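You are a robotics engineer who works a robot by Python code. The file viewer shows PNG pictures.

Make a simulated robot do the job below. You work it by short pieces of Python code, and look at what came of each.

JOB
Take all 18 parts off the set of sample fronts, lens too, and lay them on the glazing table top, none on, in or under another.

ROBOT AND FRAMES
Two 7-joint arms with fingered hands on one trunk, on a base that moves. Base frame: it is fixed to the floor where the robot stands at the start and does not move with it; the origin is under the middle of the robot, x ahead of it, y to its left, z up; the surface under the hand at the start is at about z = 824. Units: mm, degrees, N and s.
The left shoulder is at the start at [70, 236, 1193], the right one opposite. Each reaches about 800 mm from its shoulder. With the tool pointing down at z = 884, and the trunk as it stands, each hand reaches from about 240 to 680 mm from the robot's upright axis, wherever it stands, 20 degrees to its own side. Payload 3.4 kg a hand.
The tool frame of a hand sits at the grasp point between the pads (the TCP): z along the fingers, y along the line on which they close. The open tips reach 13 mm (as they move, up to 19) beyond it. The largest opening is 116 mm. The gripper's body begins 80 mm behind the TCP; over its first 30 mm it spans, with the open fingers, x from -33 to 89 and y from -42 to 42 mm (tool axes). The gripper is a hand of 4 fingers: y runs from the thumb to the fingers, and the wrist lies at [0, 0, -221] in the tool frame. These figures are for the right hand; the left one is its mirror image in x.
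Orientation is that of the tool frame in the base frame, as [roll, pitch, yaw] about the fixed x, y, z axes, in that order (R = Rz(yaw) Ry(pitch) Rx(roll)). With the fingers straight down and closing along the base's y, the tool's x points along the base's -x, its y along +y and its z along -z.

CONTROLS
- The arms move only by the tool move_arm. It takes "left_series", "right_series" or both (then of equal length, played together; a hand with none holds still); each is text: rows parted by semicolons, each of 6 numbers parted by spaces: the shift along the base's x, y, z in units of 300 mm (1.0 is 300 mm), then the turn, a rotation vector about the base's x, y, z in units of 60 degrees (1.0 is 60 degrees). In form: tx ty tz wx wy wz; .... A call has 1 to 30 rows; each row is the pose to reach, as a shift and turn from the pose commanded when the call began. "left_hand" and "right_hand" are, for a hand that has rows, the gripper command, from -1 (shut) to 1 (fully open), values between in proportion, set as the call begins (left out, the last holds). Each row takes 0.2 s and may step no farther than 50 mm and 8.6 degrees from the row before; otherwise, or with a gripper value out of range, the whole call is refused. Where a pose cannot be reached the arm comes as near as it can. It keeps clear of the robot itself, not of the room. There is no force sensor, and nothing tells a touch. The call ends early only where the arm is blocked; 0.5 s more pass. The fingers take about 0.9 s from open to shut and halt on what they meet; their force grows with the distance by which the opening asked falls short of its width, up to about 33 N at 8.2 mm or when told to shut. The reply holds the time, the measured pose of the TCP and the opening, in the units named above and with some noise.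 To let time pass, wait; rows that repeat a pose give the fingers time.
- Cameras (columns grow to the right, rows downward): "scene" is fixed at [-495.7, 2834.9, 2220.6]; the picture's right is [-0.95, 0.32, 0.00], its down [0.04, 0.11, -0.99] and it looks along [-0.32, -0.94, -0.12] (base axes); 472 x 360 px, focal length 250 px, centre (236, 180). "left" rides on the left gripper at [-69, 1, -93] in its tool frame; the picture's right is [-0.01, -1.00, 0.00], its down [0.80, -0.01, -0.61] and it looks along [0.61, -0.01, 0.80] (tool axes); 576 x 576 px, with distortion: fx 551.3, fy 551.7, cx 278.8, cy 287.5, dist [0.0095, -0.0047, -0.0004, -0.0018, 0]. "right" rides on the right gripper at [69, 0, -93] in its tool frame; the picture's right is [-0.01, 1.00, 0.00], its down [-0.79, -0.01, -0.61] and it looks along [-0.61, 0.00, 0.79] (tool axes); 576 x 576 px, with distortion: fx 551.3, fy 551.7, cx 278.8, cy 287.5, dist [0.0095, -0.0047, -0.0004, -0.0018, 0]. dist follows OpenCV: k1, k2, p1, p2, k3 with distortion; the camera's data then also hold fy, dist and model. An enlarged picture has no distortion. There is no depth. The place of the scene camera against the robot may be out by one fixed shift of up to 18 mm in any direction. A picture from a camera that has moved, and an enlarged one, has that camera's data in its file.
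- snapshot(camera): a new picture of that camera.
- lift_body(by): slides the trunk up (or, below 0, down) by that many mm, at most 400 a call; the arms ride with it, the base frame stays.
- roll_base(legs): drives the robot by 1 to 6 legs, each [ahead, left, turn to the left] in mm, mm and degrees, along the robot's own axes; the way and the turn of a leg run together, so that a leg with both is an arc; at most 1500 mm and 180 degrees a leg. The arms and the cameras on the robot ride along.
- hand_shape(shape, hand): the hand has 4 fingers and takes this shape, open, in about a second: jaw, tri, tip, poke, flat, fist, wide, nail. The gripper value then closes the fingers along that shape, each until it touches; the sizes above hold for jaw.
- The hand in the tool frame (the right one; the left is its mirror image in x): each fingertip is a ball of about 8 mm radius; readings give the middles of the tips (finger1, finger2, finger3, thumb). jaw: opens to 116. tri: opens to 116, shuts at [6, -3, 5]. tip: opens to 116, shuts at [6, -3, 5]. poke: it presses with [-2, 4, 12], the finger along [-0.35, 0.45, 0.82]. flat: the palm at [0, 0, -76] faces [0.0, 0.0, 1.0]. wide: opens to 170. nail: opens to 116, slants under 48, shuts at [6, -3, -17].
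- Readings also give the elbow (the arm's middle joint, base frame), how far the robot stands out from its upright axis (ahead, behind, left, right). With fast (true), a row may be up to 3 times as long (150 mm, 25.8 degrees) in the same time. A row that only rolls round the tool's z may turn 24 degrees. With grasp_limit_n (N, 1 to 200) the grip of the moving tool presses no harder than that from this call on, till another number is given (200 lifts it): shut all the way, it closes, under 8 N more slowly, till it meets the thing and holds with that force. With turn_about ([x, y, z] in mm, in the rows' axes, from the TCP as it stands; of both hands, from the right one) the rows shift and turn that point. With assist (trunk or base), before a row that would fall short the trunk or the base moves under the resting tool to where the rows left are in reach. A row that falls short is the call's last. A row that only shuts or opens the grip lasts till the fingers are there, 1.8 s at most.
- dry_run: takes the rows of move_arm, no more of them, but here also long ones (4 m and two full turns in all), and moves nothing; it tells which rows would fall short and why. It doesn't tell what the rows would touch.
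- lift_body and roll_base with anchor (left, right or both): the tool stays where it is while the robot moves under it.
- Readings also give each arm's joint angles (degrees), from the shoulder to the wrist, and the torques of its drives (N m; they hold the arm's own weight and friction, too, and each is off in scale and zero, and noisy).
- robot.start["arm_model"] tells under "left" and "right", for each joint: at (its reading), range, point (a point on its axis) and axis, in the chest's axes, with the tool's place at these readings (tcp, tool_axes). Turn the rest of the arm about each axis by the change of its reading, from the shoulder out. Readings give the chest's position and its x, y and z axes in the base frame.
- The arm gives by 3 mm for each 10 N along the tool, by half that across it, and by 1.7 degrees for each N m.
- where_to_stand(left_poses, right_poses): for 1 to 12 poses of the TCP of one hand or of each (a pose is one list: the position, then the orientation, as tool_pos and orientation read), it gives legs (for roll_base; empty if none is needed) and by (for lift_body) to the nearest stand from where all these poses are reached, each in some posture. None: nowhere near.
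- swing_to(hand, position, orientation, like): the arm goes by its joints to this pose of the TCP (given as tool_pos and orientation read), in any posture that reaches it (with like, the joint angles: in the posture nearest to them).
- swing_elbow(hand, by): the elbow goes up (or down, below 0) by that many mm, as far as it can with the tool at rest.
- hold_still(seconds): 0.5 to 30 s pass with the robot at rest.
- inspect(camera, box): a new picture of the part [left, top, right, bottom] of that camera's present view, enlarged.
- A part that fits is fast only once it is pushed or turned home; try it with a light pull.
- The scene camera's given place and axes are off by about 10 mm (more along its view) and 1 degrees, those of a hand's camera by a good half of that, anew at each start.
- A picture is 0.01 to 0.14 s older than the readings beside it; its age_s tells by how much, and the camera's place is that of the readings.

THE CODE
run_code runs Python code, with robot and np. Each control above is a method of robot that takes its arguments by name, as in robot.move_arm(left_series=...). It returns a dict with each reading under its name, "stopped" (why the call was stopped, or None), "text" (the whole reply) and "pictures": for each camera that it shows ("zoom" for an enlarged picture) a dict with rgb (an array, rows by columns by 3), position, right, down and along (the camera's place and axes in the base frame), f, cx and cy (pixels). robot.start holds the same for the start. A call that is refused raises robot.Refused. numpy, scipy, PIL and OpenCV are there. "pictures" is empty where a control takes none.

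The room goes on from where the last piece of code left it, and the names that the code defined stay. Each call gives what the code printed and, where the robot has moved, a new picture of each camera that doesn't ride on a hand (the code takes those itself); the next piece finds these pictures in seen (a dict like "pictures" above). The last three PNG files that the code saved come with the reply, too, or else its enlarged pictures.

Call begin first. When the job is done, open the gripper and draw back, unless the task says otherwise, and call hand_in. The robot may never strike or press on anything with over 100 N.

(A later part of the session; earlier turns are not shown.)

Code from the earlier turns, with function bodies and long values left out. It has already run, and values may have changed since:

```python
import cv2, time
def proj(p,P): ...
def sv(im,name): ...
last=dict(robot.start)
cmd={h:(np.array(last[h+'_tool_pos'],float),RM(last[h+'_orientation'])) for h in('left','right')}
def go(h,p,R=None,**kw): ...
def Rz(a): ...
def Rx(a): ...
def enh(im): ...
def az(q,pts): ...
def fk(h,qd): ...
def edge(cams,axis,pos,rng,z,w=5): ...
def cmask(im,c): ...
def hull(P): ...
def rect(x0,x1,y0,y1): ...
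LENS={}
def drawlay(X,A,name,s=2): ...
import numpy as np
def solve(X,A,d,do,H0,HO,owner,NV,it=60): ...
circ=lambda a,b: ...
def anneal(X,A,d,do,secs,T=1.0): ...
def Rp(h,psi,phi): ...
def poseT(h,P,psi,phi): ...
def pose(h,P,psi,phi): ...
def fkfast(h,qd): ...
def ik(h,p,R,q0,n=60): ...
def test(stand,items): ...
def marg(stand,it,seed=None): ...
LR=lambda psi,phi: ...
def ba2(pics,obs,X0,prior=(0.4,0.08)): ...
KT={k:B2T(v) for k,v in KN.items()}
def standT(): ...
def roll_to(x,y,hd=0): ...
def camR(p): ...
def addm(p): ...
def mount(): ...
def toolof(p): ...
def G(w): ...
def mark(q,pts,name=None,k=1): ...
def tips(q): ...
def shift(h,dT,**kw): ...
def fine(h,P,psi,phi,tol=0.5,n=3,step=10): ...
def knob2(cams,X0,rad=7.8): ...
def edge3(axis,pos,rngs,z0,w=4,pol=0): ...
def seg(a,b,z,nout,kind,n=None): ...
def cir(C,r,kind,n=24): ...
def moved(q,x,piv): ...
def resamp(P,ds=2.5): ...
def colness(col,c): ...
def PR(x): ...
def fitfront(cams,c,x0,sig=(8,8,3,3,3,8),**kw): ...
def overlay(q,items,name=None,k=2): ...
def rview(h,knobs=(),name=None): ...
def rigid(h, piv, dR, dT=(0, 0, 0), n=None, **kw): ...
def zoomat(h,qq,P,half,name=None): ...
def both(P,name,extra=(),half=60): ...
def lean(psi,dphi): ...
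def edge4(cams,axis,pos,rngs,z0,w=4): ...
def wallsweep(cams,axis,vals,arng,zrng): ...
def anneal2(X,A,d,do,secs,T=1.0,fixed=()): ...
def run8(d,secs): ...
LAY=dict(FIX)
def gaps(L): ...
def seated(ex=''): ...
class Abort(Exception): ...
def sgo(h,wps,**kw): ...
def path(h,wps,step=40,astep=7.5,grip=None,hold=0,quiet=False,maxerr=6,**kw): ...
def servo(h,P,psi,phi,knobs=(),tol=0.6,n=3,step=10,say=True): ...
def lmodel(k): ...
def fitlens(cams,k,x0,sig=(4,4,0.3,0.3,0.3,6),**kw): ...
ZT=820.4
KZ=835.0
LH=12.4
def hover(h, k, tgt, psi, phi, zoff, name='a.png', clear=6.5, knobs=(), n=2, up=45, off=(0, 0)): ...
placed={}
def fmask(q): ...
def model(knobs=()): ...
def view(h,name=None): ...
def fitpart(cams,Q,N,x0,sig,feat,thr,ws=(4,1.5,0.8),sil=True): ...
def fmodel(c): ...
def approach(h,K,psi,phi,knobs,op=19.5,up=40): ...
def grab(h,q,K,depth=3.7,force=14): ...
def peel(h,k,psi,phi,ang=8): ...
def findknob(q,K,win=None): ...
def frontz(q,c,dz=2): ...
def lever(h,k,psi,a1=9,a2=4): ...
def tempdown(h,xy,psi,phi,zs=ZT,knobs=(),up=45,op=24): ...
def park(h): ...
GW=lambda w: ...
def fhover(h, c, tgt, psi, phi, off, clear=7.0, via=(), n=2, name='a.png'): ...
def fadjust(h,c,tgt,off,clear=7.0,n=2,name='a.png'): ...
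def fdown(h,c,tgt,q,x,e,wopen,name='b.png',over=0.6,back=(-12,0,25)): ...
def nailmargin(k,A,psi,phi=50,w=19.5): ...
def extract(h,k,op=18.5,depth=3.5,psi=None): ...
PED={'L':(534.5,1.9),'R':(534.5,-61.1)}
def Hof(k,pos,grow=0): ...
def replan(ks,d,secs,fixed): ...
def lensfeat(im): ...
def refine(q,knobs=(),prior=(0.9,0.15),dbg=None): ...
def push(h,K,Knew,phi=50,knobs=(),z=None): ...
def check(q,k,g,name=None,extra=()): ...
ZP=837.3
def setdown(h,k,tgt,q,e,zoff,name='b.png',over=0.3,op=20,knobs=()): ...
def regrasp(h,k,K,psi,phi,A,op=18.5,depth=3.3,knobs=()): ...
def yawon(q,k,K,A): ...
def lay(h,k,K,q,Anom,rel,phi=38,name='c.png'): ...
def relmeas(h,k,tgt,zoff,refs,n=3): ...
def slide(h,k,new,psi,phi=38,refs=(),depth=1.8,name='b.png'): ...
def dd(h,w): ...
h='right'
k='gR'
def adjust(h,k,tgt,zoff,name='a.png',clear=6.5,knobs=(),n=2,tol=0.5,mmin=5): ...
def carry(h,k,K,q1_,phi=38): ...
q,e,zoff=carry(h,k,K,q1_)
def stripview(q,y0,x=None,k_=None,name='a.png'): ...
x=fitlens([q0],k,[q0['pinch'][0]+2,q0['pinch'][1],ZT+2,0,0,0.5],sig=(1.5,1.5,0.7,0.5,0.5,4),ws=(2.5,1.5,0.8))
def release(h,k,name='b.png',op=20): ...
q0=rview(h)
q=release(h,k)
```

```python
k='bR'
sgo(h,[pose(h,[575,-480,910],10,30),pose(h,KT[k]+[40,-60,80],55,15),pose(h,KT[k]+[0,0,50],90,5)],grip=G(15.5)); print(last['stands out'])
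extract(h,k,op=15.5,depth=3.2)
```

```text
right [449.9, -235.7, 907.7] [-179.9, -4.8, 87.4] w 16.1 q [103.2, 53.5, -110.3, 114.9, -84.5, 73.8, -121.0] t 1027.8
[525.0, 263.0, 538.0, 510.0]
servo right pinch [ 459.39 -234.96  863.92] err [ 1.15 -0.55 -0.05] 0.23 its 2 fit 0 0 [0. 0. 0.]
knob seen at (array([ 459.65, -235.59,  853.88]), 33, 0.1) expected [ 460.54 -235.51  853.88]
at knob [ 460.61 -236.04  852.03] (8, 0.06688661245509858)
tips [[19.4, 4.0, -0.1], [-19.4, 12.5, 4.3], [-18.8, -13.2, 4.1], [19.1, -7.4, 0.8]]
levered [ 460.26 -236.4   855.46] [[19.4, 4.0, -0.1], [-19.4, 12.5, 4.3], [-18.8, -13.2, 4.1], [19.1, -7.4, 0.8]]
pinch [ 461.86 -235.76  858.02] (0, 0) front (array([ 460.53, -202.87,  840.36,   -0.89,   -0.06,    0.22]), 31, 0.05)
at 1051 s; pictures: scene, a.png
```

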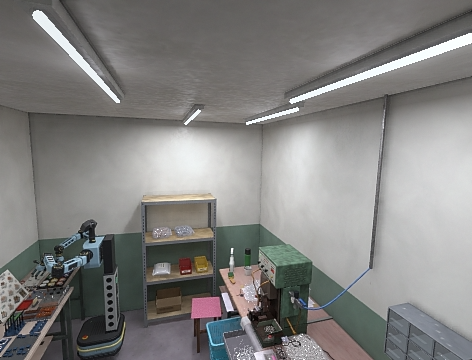

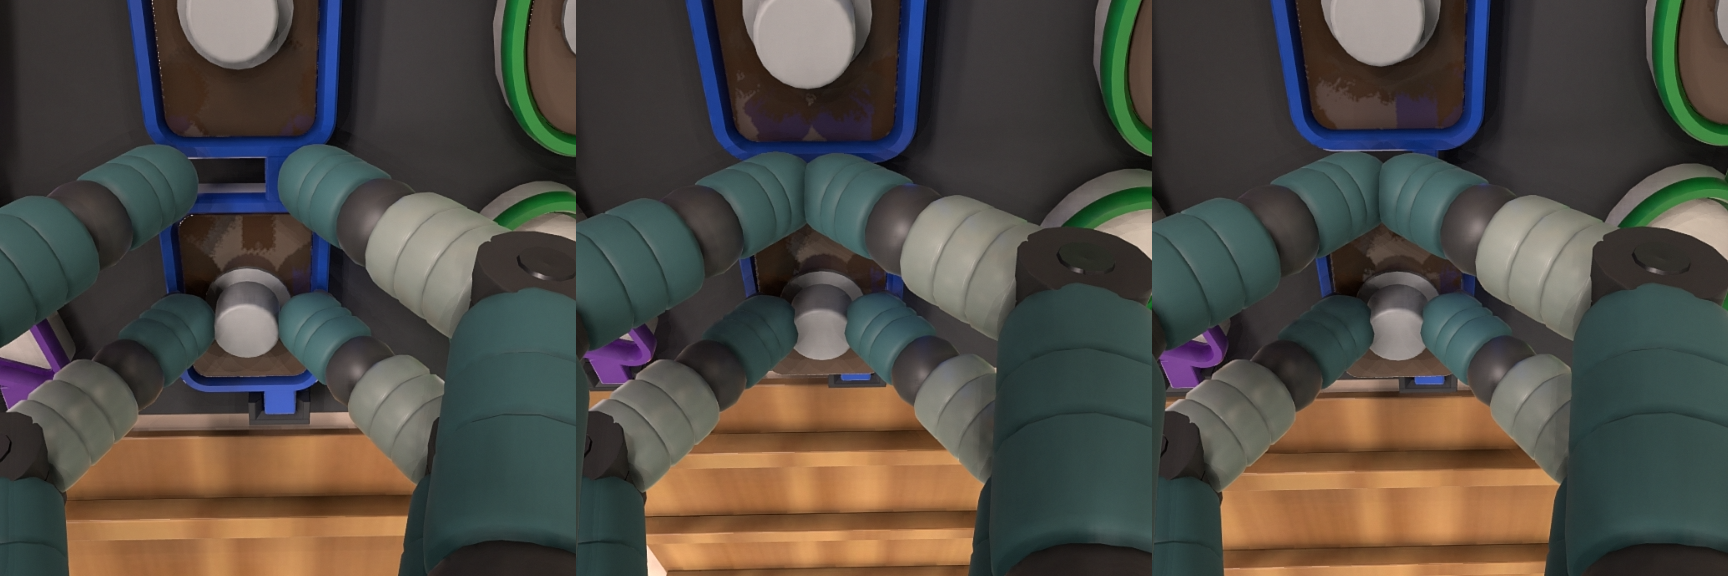

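```python
q=rview(h,seated()); print(frontz(q,'b'))
q0,q1_,K=tempdown(h,PED['R'],90,5,zs=ZP,knobs=seated(),up=25,op=20)
sv(np.hstack([q['rgb'],q0['rgb'],q1_['rgb']]),'a.png'); print(K, yawon(q1_,k,K,0))
```

```text
(array([ 460.57, -202.15,  839.75,   -0.15,   -0.02,    0.18]), 29, 0.05)
down [535.02 -60.57 849.32] aim 849.1999999999999 (14, 0.142693983150777)
knob at {'P': array([533.95, -61.14, 851.9 ]), 'r': 35, 'sd': 0.1}
on stand (array([533.99, -61.14, 839.44,  -0.  ,  -0.  ,  -3.08]), 19, 0.3)
[533.95 -61.14 851.9 ] -3.0844192708528304
at 1071 s; pictures: scene, a.png
```

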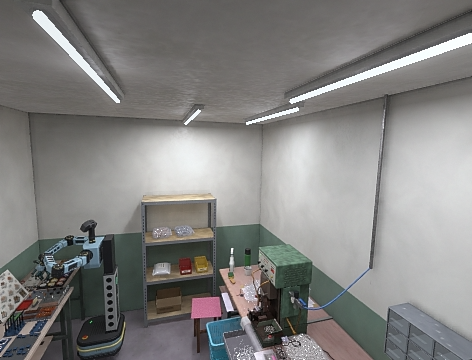

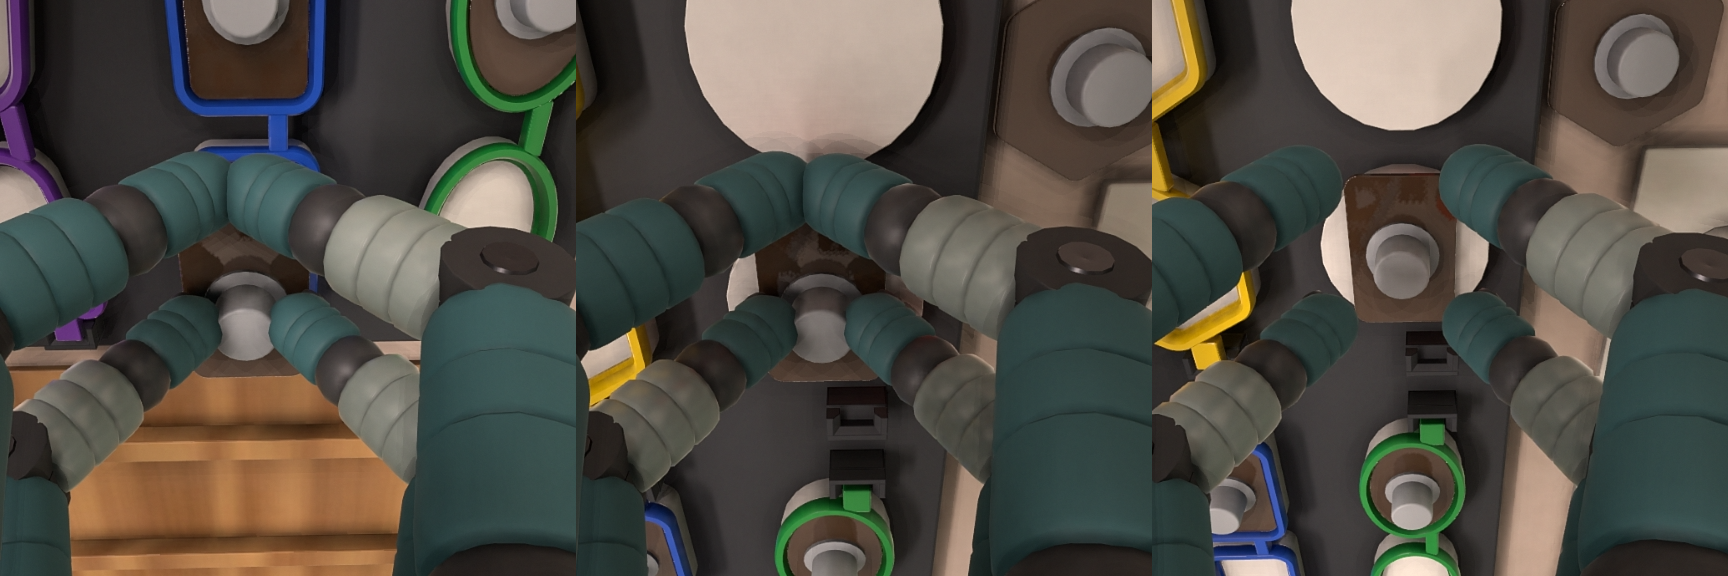

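```python
q,e,zoff=carry(h,k,K,q1_)
x=fitlens([q],k,[q['pinch'][0]+1,q['pinch'][1],q['pinch'][2]+zoff-LH-0.5,0,0,0],sig=(1.5,1.5,0.7,0.5,0.5,4),ws=(2.5,1.5,0.8)); print(x); stripview(q,LAY[k][1],x[0][[0,1,5]],k,'c.png')
```

```text
on stand (array([533.99, -61.14, 839.44,  -0.  ,  -0.  ,  -3.08]), 19, 0.3)
servo right pinch [534.08 -61.4  861.51] err [-0.13  0.26  0.39] 0.1 its 1 fit 45 0.12 [-0.7  -0.09 -0.15]
knob seen at (array([533.84, -60.28, 851.9 ]), 34, 0.2) expected [533.95 -61.14 851.9 ]
lens on stand (array([533.54, -60.45, 839.47,  -0.  ,   0.  ,  -0.41]), 25, 0.04)
at knob [533.85 -60.03 849.87] (30, 0.16587973822679392)
tips [[18.9, 4.1, 1.3], [-18.7, 15.0, 4.0], [-18.9, -12.9, 3.7], [18.1, -6.9, 2.4]]
held [15.0, 12.3]
zoff 2.0295147277671504 rel 2.6766918278952634
lens [ 589.52 -380.21  829.15    3.72] 13 0.06 pinch [ 588.81 -379.93  840.05] fit 37 0.29 err [-0.62  0.21  0.42] -3.7
lens [ 589.59 -380.15  829.13    0.1 ] 12 0.03 pinch [ 588.85 -379.83  840.04] fit 34 0.27 err [-0.69  0.15  0.43] -0.1
lens [ 586.94 -379.69  829.52   -0.03] 17 0.03 pinch [ 587.9  -379.54  840.44] fit 35 0.26 err [ 1.96 -0.31  0.03] 0.0
[598.0, 263.0, 537.0, 553.0]
(array([ 588.57, -379.84,  829.57,   -0.  ,    0.  ,   -0.18]), 14, 0.05)
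at 1097 s; pictures: scene, b.png, a.png, c.png
```

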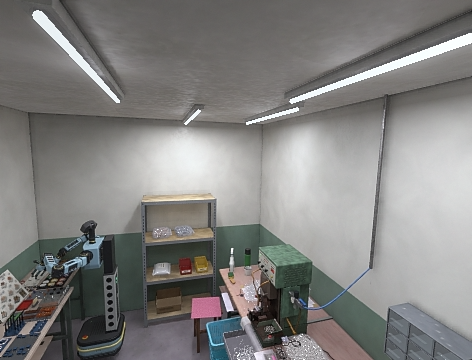

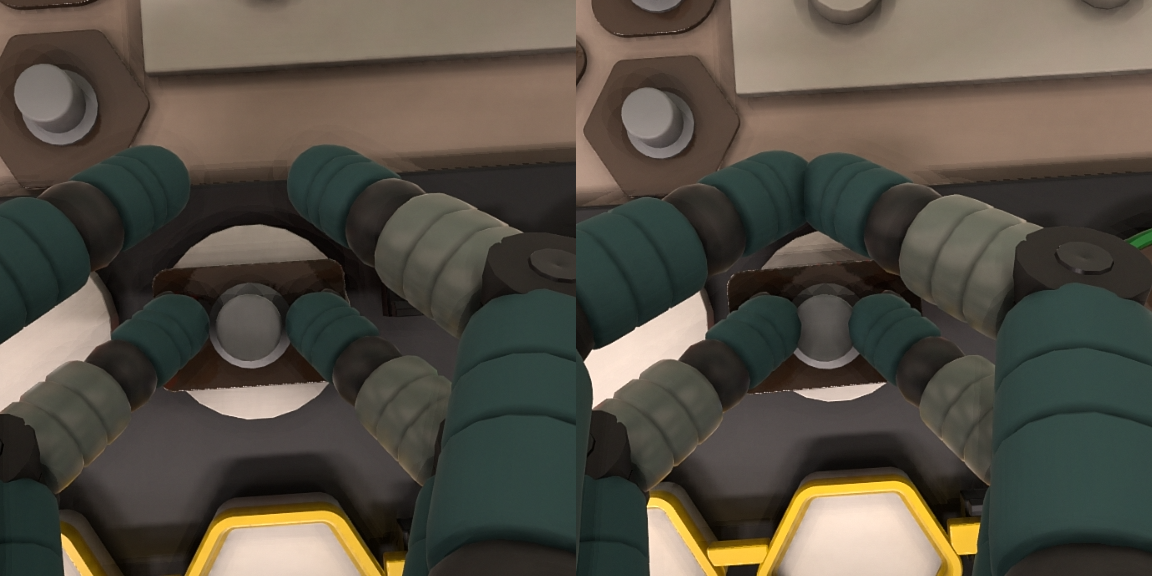

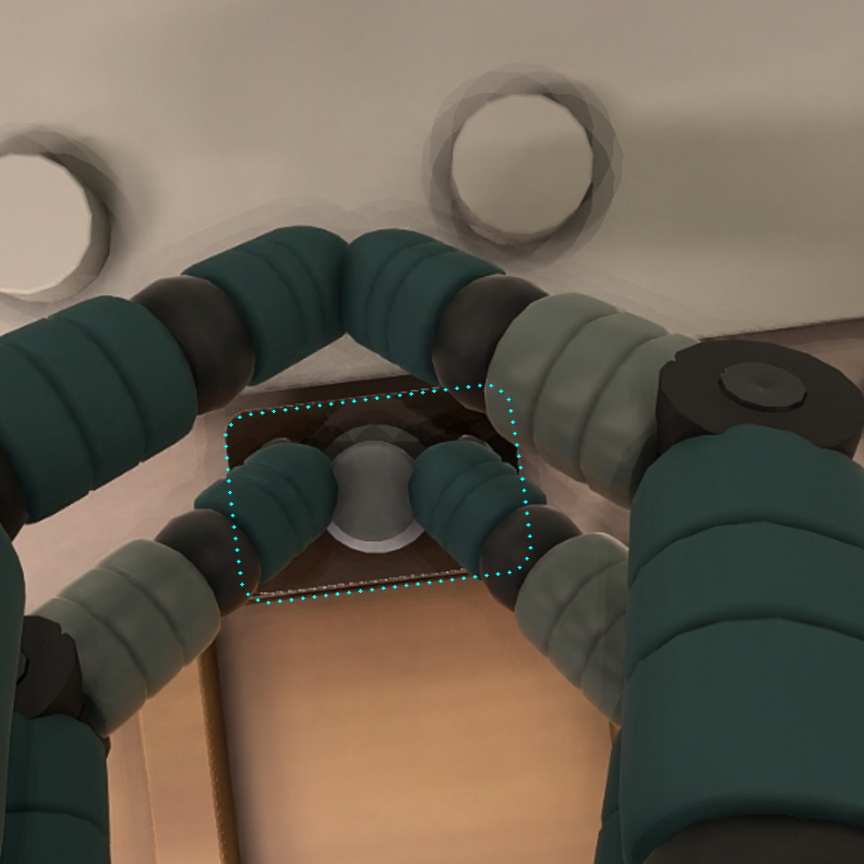

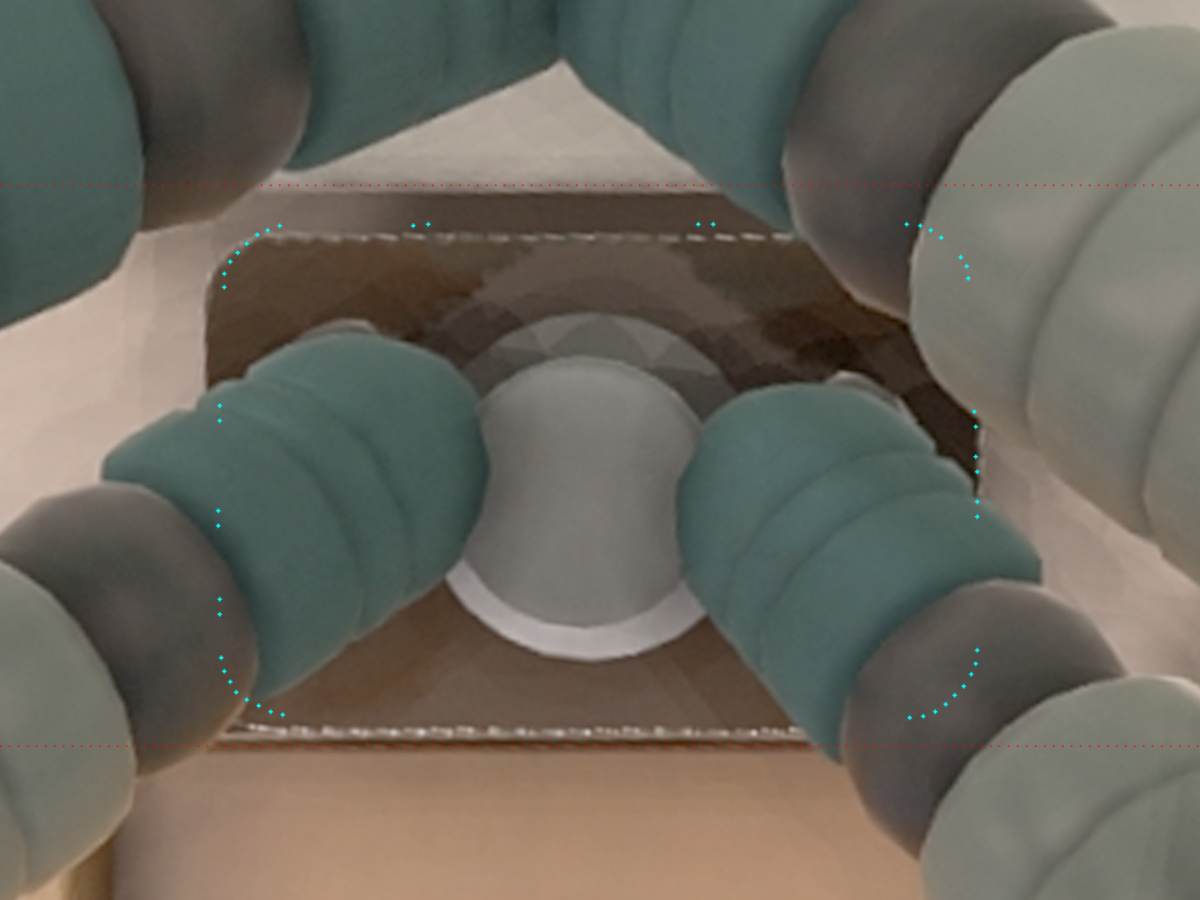

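```python
shift(h,[1.3,0,-1],step=1.5); q=rview(h); print(q['pinch'])
shift(h,[0.3,0,KZ-zoff+0.3-q['pinch'][2]],step=1.5,hold=1); q0=rview(h); print(q0['pinch'],KZ-zoff,q0['fit'][:2])
stripview(q0,LAY[k][1])
```

```text
[ 589.14 -378.89  838.52]
[ 589.27 -378.86  833.32] 832.9704852722328 (31, 0.29366751880500663)
at 1100 s; pictures: scene, a.png
```

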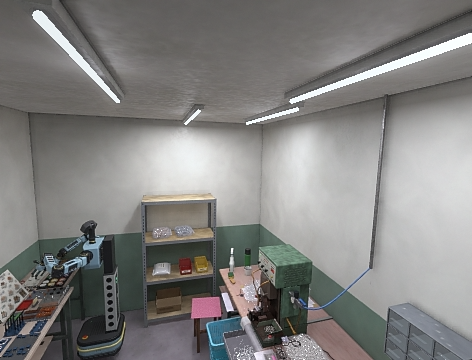

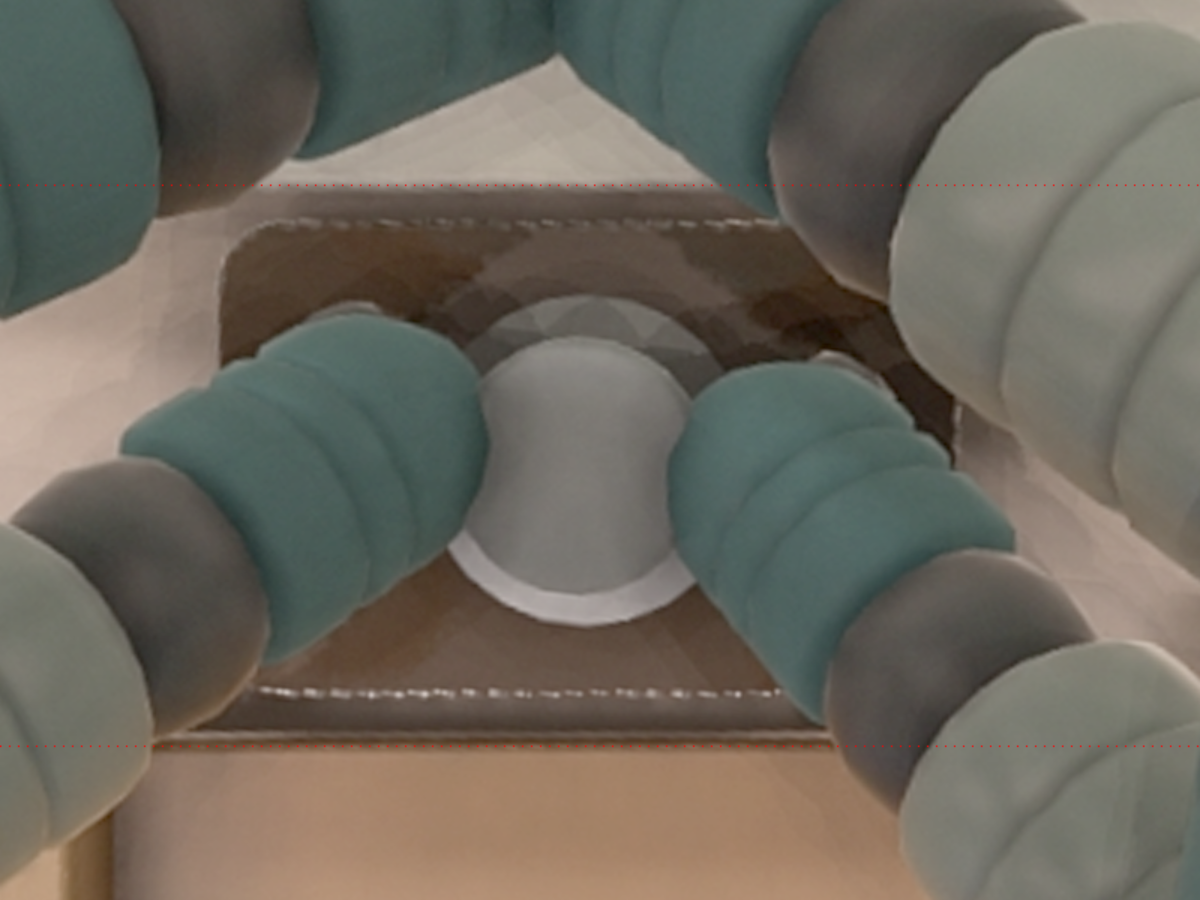

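```python
shift(h,[0,0,-0.4],step=1.5); q=release(h,k)
```

```text
bR at [ 590.35 -378.84   -0.99] (68, 0.23) (53, 0.27421245185230925)
at 1105 s; pictures: scene, b.png
```

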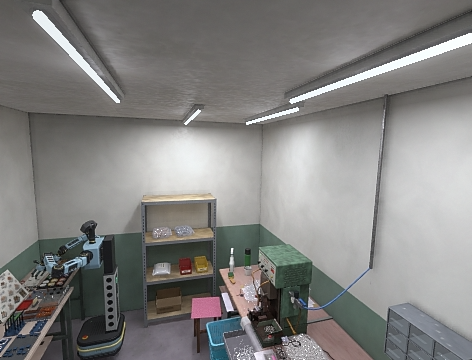

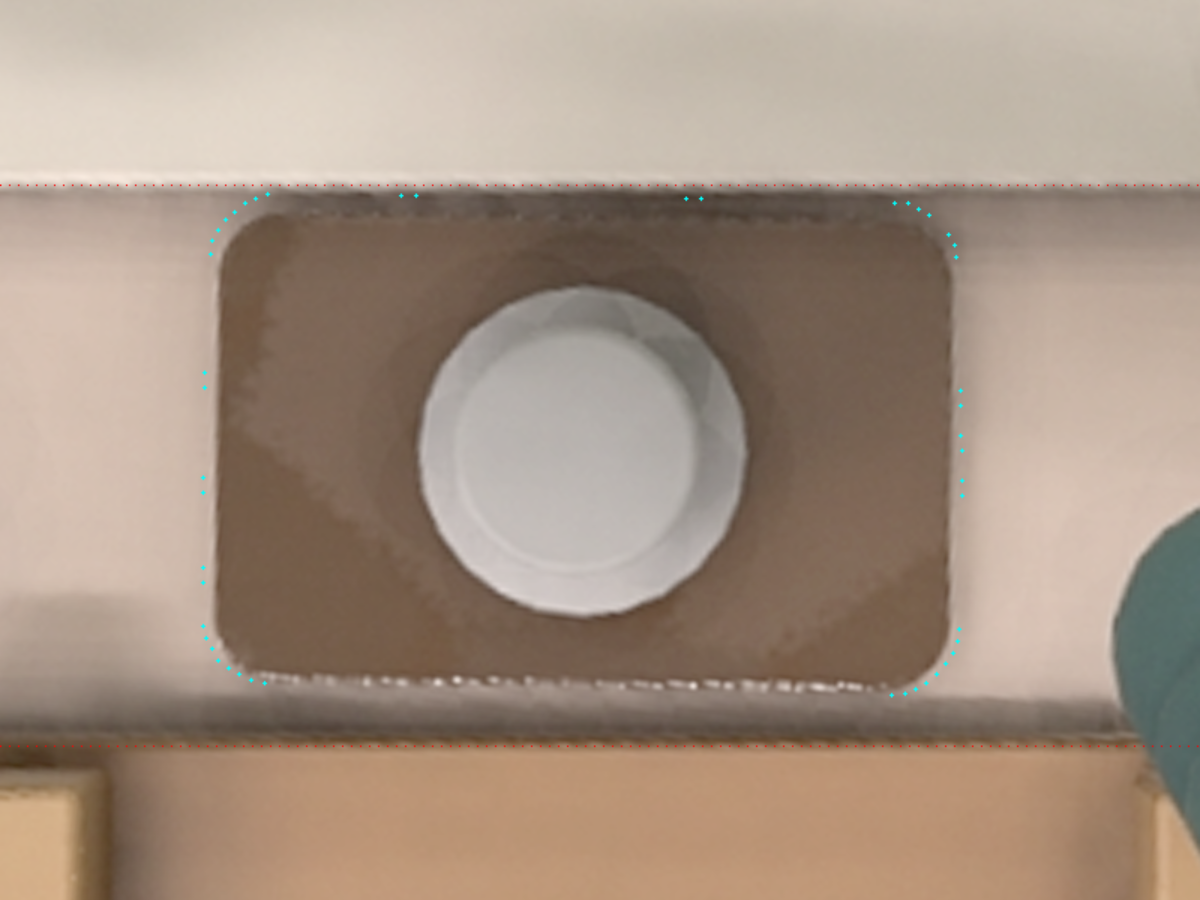

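```python
k='gL'
sgo(h,[pose(h,[575,-370,910],0,30),pose(h,KT[k]+[20,-60,80],-45,15),pose(h,KT[k]+[0,0,50],-90,5)],grip=G(15.5)); print(last['stands out'],last['right_elbow'])
extract(h,k,op=15.5,depth=3.2)
```

```text
right [523.9, -209.8, 908.9] [179.7, -5.1, -92.5] w 16.5 q [102.1, 32.9, -108.7, 91.9, -82.9, 82.0, 56.7] t 1109.1
[558.0, 263.0, 538.0, 434.0] [324.9, -414.8, 1191.2]
servo right pinch [ 534.52 -166.31  866.05] err [-0.02 -0.73 -2.16] 0.32 its 2 fit 27 0.09 [-0.46 -0.   -0.16]
knob seen at (array([ 534.46, -166.6 ,  853.89]), 35, 0.1) expected [ 534.5  -167.04  853.89]
at knob [ 534.63 -167.43  851.59] (20, 0.057120010747289424)
tips [[18.9, 3.9, -0.4], [-18.5, 12.7, 4.1], [-19.1, -13.3, 4.8], [18.7, -7.6, 2.1]]
levered [ 533.3  -168.04  856.58] [[18.9, 3.9, -0.4], [-18.5, 12.7, 4.1], [-19.1, -13.3, 4.8], [19.7, -7.2, 0.4]]
pinch [ 534.91 -169.02  856.39] (27, 0.09962568060842206) front (array([ 535.38, -201.93,  840.99,    0.47,   -0.  ,   -0.01]), 27, 0.03)
at 1133 s; pictures: scene, a.png
```

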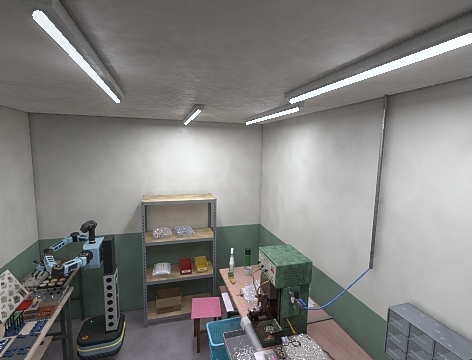

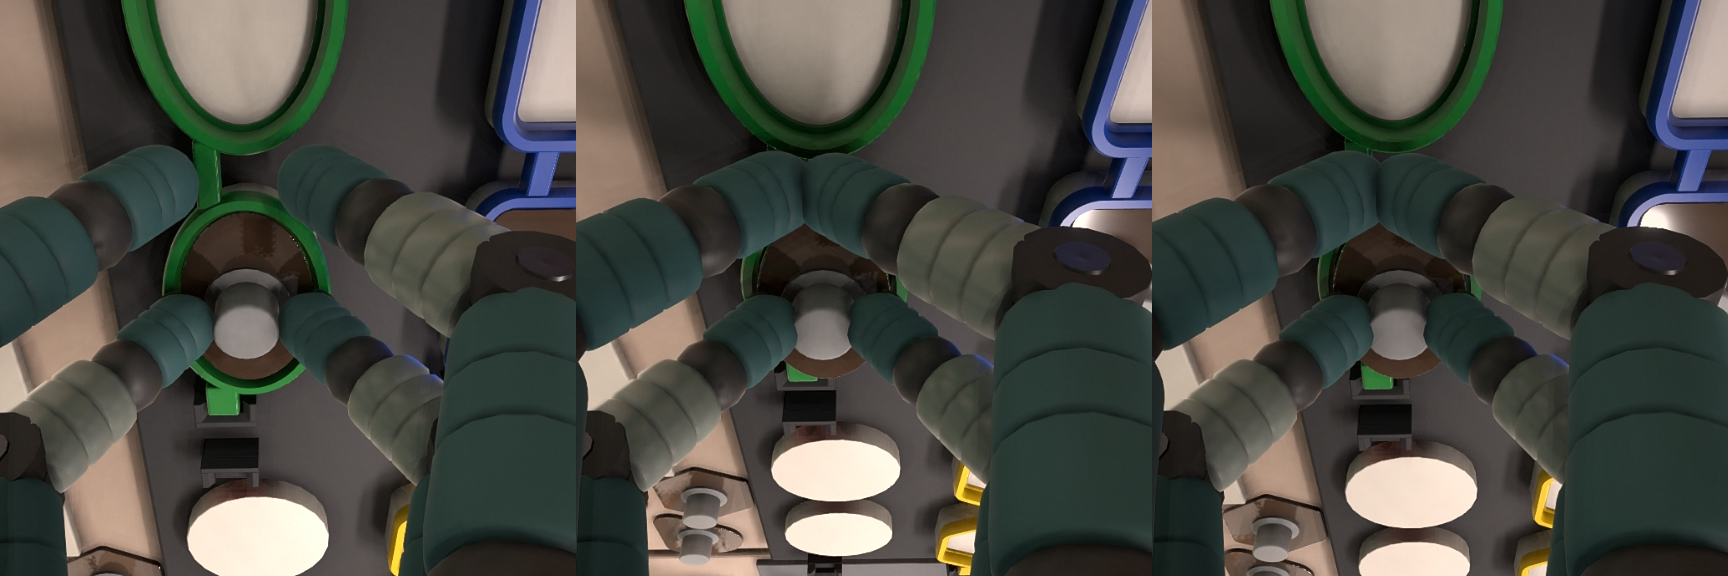

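```python
q=rview(h,seated()); print(frontz(q,'g'))
t=dd(h,[pose(h,[*PED['L'],885],-90,5),pose(h,[*PED['L'],847],-90,5),pose(h,[*PED['L'],885],-90,5),pose(h,[*PED['L'],895],0,38),pose(h,[*PED['L'],847],0,38)]); print(t)
if t.startswith('every'):
    q0,q1_,K=tempdown(h,PED['L'],-90,5,zs=ZP,knobs=seated(),up=25,op=20)
    sv(np.hstack([q['rgb'],q0['rgb'],q1_['rgb']]),'a.png'); print(K, yawon(q1_,k,K,0))
```

```text
(array([ 534.81, -202.18,  840.88,    0.11,    0.  ,    0.02]), 22, 0.02)
every row is in reach
down [531.8    2.35 849.89] aim 849.1999999999999 (8, 0.17387858149349145)
knob at {'P': array([533.12,   2.84, 851.9 ]), 'r': 35, 'sd': 0.05}
on stand (array([532.88,   2.39, 839.29,  -0.  ,   0.  ,  -3.  ]), 31, 0.12)
[533.12   2.84 851.9 ] -2.997170801259513
at 1154 s; pictures: scene, a.png
```

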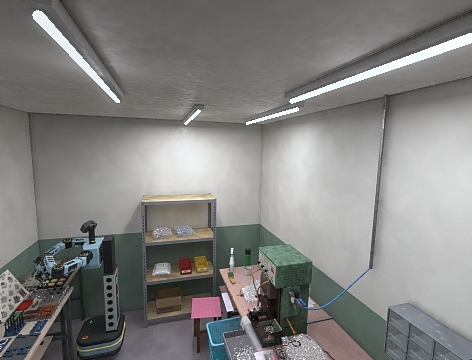

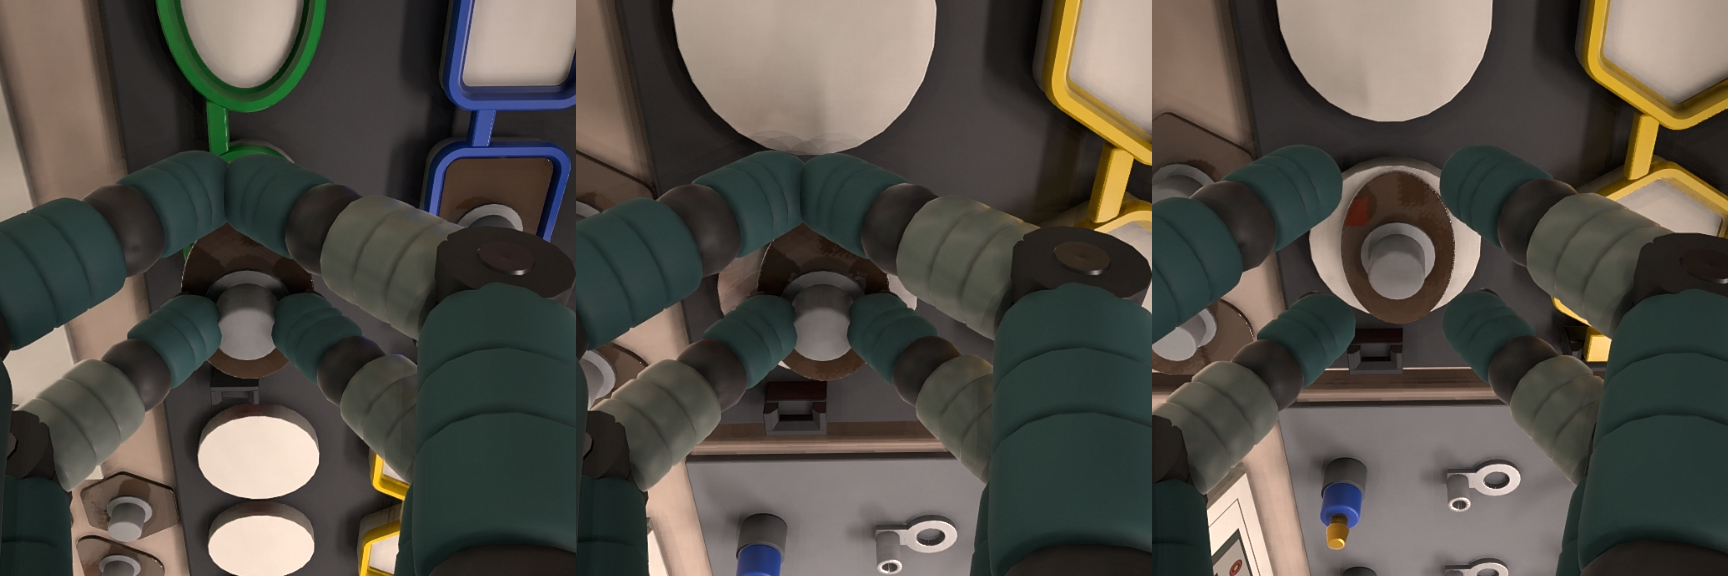

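```python
LAY['gL']=(589.0,-437.1,0)
q,e,zoff=carry(h,k,K,q1_)
x=fitlens([q],k,[q['pinch'][0]+1,q['pinch'][1],q['pinch'][2]+zoff-LH-0.5,0,0,0],sig=(1.5,1.5,0.7,0.5,0.5,4),ws=(2.5,1.5,0.8)); print(x); stripview(q,LAY[k][1],x[0][[0,1,5]],k,'c.png')
```

```text
on stand (array([532.88,   2.39, 839.29,  -0.  ,   0.  ,  -3.  ]), 31, 0.12)
servo right pinch [533.63   2.18 861.86] err [-0.51  0.66  0.04] 0.18 its 2 fit 41 0.15 [-0.38 -0.14  0.08]
knob seen at (array([533.83,   2.83, 851.9 ]), 33, 0.1) expected [533.12   2.84 851.9 ]
lens on stand (array([533.78,   2.59, 839.35,  -0.  ,  -0.  ,  -2.42]), 37, 0.17)
at knob [531.84   2.59 851.41] (36, 0.30298407026412755)
tips [[19.4, 4.9, 1.0], [-18.1, 12.3, 4.3], [-19.2, -13.2, 4.5], [19.1, -7.0, 1.8]]
held [12.3, 13.2]
zoff 1.8 rel 0.57920388267928
lens [ 591.75 -436.02  829.24   -0.03] 15 0.1 pinch [ 588.97 -436.18  840.29] fit 37 0.23 err [-2.75 -1.08  0.41] 0.0
lens [ 590.66 -436.92  828.24    0.31] 17 0.11 pinch [ 587.78 -437.1   839.14] fit 40 0.31 err [-1.66 -0.18  1.56] -0.3
lens [ 587.47 -436.25  829.35   -2.31] 20 0.05 pinch [ 585.9  -436.7   840.34] fit 42 0.24 err [ 1.53 -0.85  0.36] 2.3
[595.0, 263.0, 537.0, 561.0]
(array([ 588.56, -436.49,  829.1 ,    0.01,   -0.01,    0.07]), 16, 0.13)
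at 1178 s; pictures: scene, b.png, a.png, c.png
```

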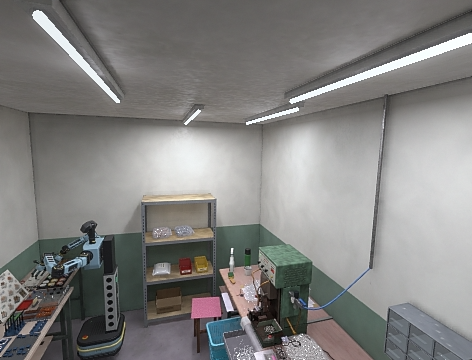

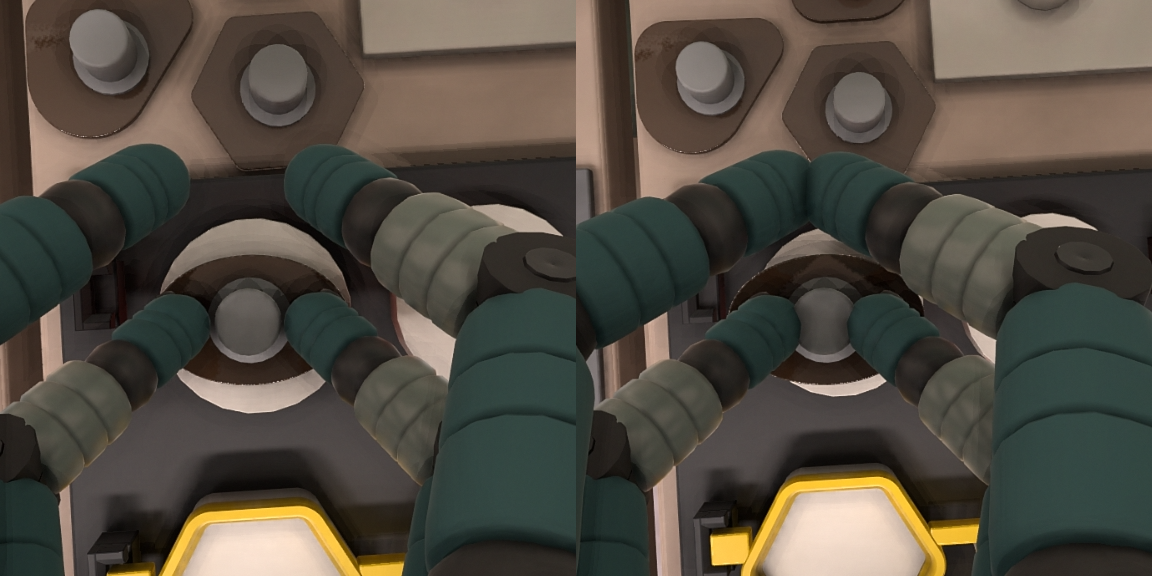

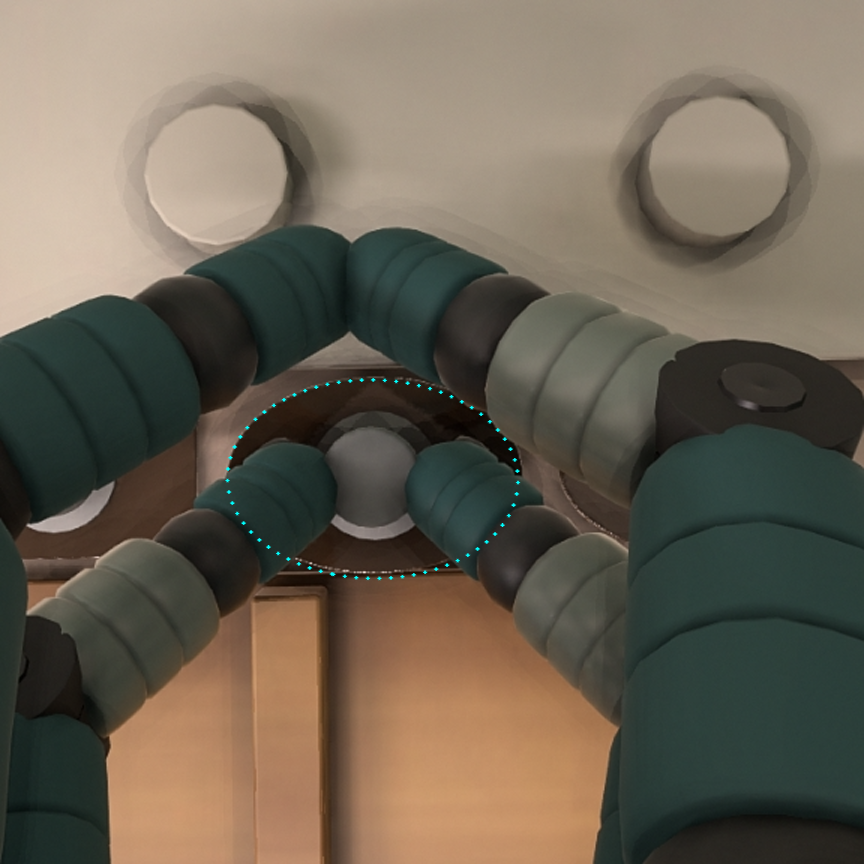

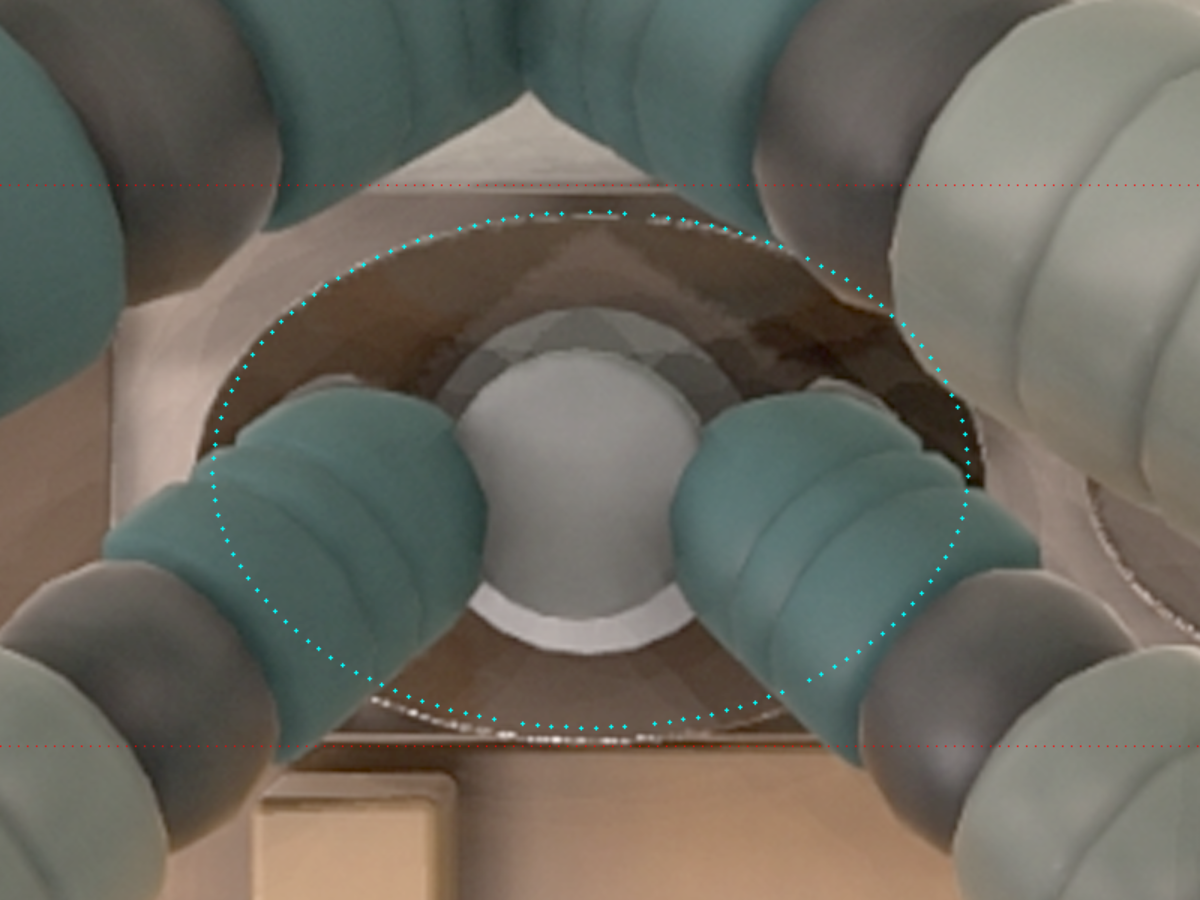

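```python
shift(h,[0.9,-0.3,-1],step=1.5); q=rview(h); print(q['pinch'])
dx=float(np.clip(586.7-q['pinch'][0],-0.8,0.8))
shift(h,[dx*0.7,0,KZ-zoff+0.2-q['pinch'][2]],step=1.5,hold=1); q0=rview(h); print(q0['pinch'],KZ-zoff,q0['fit'][:2])
stripview(q0,LAY[k][1])
```

```text
[ 586.84 -437.2   839.46]
[ 587.14 -436.76  833.4 ] 833.2 (43, 0.331628587293732)
at 1181 s; pictures: scene, a.png
```

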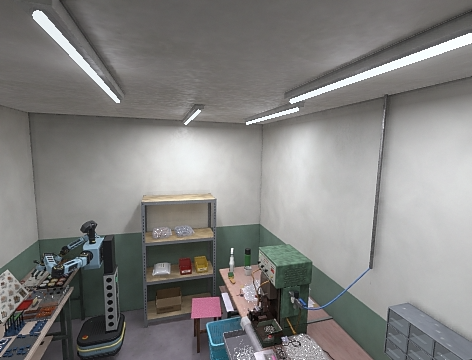

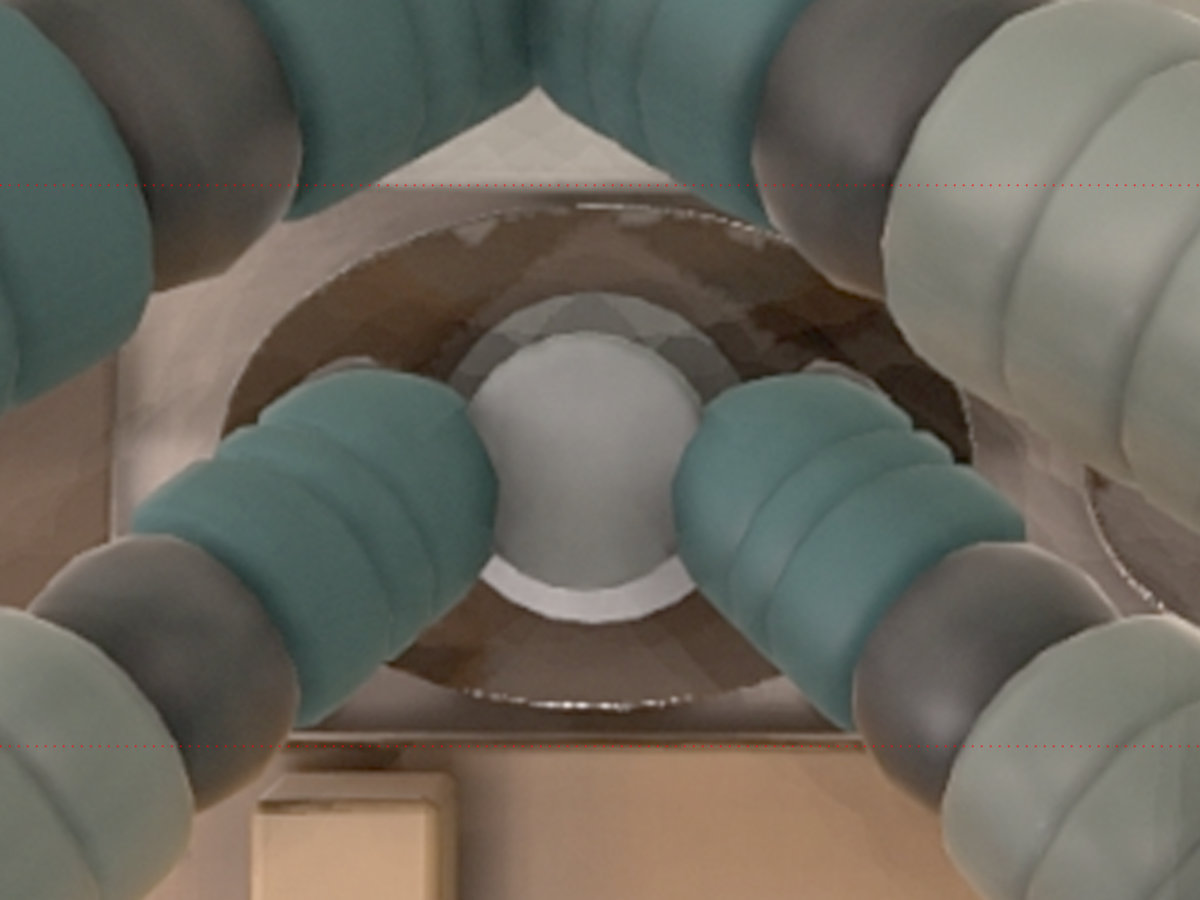

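```python
shift(h,[-0.3,0,-0.4],step=1.5); q=release(h,k); sv(q['rgb'],'a.png')
```

```text
gL at [ 590.   -436.79    0.21] (52, 0.16) (66, 0.152649784042524)
at 1187 s; pictures: scene, b.png, a.png
```

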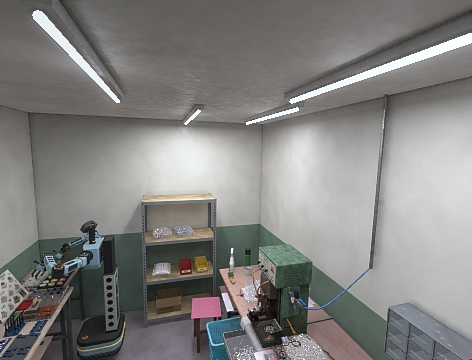

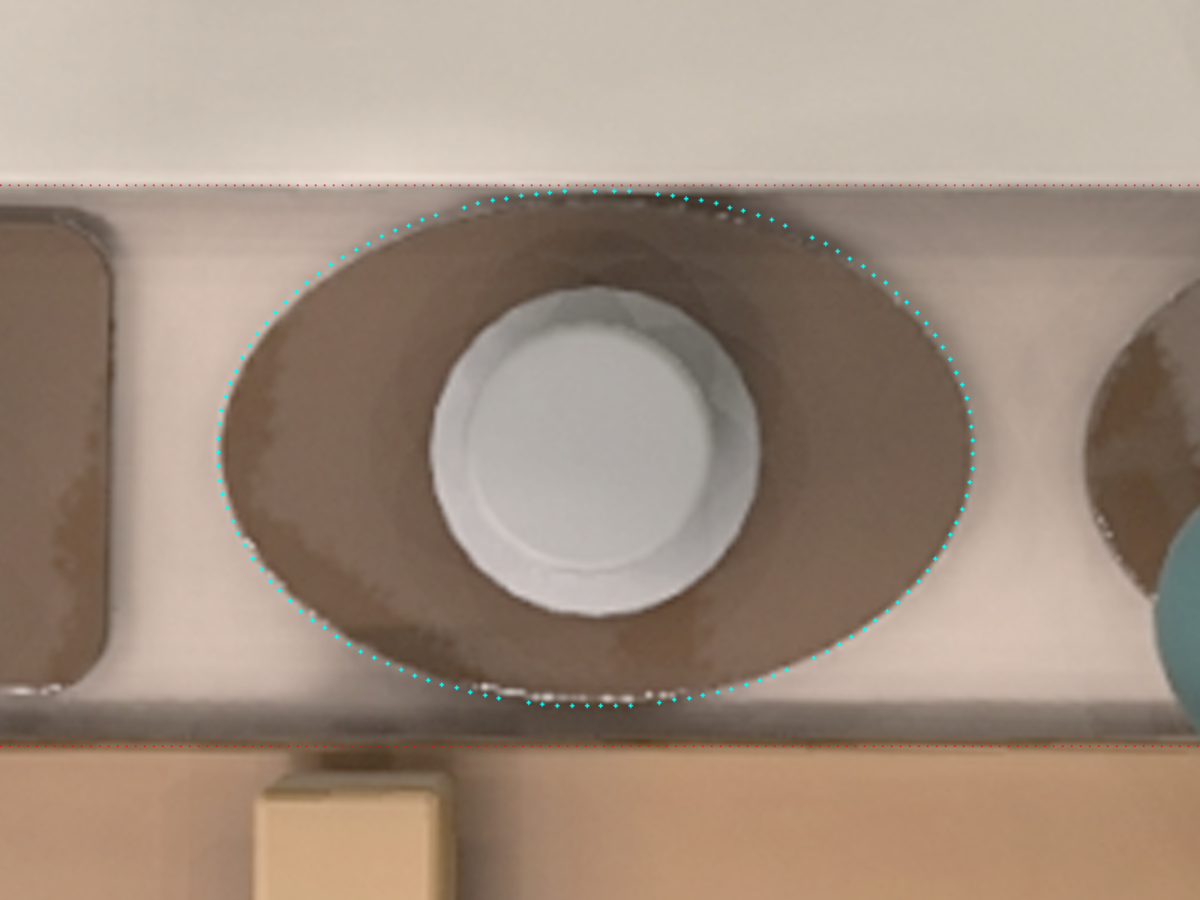

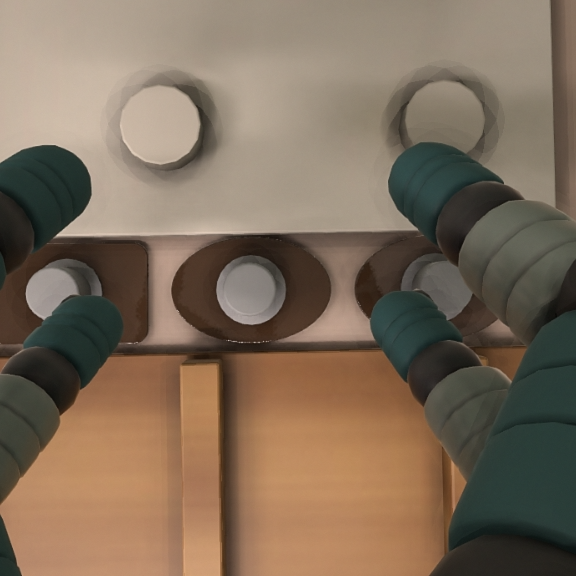

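```python
k='bL'
sgo(h,[pose(h,[575,-420,910],0,30),pose(h,KT[k]+[40,-60,80],-45,15),pose(h,KT[k]+[0,0,50],-90,5)],grip=G(15.5)); print(last['stands out'],last['right_elbow'])
extract(h,k,op=15.5,depth=3.2)
```

```text
right [451.0, -207.1, 909.8] [-179.8, -5.0, -92.7] w 15.2 q [103.8, 41.3, -108.1, 111.9, -85.7, 82.5, 68.7] t 1190.3
[525.0, 263.0, 538.0, 464.0] [301.5, -445.4, 1192.0]
servo right pinch [ 461.69 -168.31  864.62] err [-1.14  0.75 -0.75] 0.24 its 2 fit 0 0 [0. 0. 0.]
knob seen at (array([ 460.38, -168.61,  853.87]), 32, 0.1) expected [ 460.54 -167.55  853.87]
at knob [ 460.42 -167.45  852.26] (0, 0)
tips [[18.5, 3.8, 0.3], [-18.3, 13.3, 3.8], [-19.4, -13.2, 4.0], [19.3, -7.2, 0.8]]
levered [ 459.37 -168.2   854.6 ] [[18.5, 3.8, 0.3], [-18.3, 13.3, 3.8], [-19.4, -13.2, 4.0], [19.3, -7.2, 0.8]]
pinch [ 460.47 -168.82  855.53] (0, 0) front (array([ 460.32, -201.86,  839.58,    0.8 ,   -0.02,    0.1 ]), 32, 0.04)
at 1215 s; pictures: scene, a.png
```

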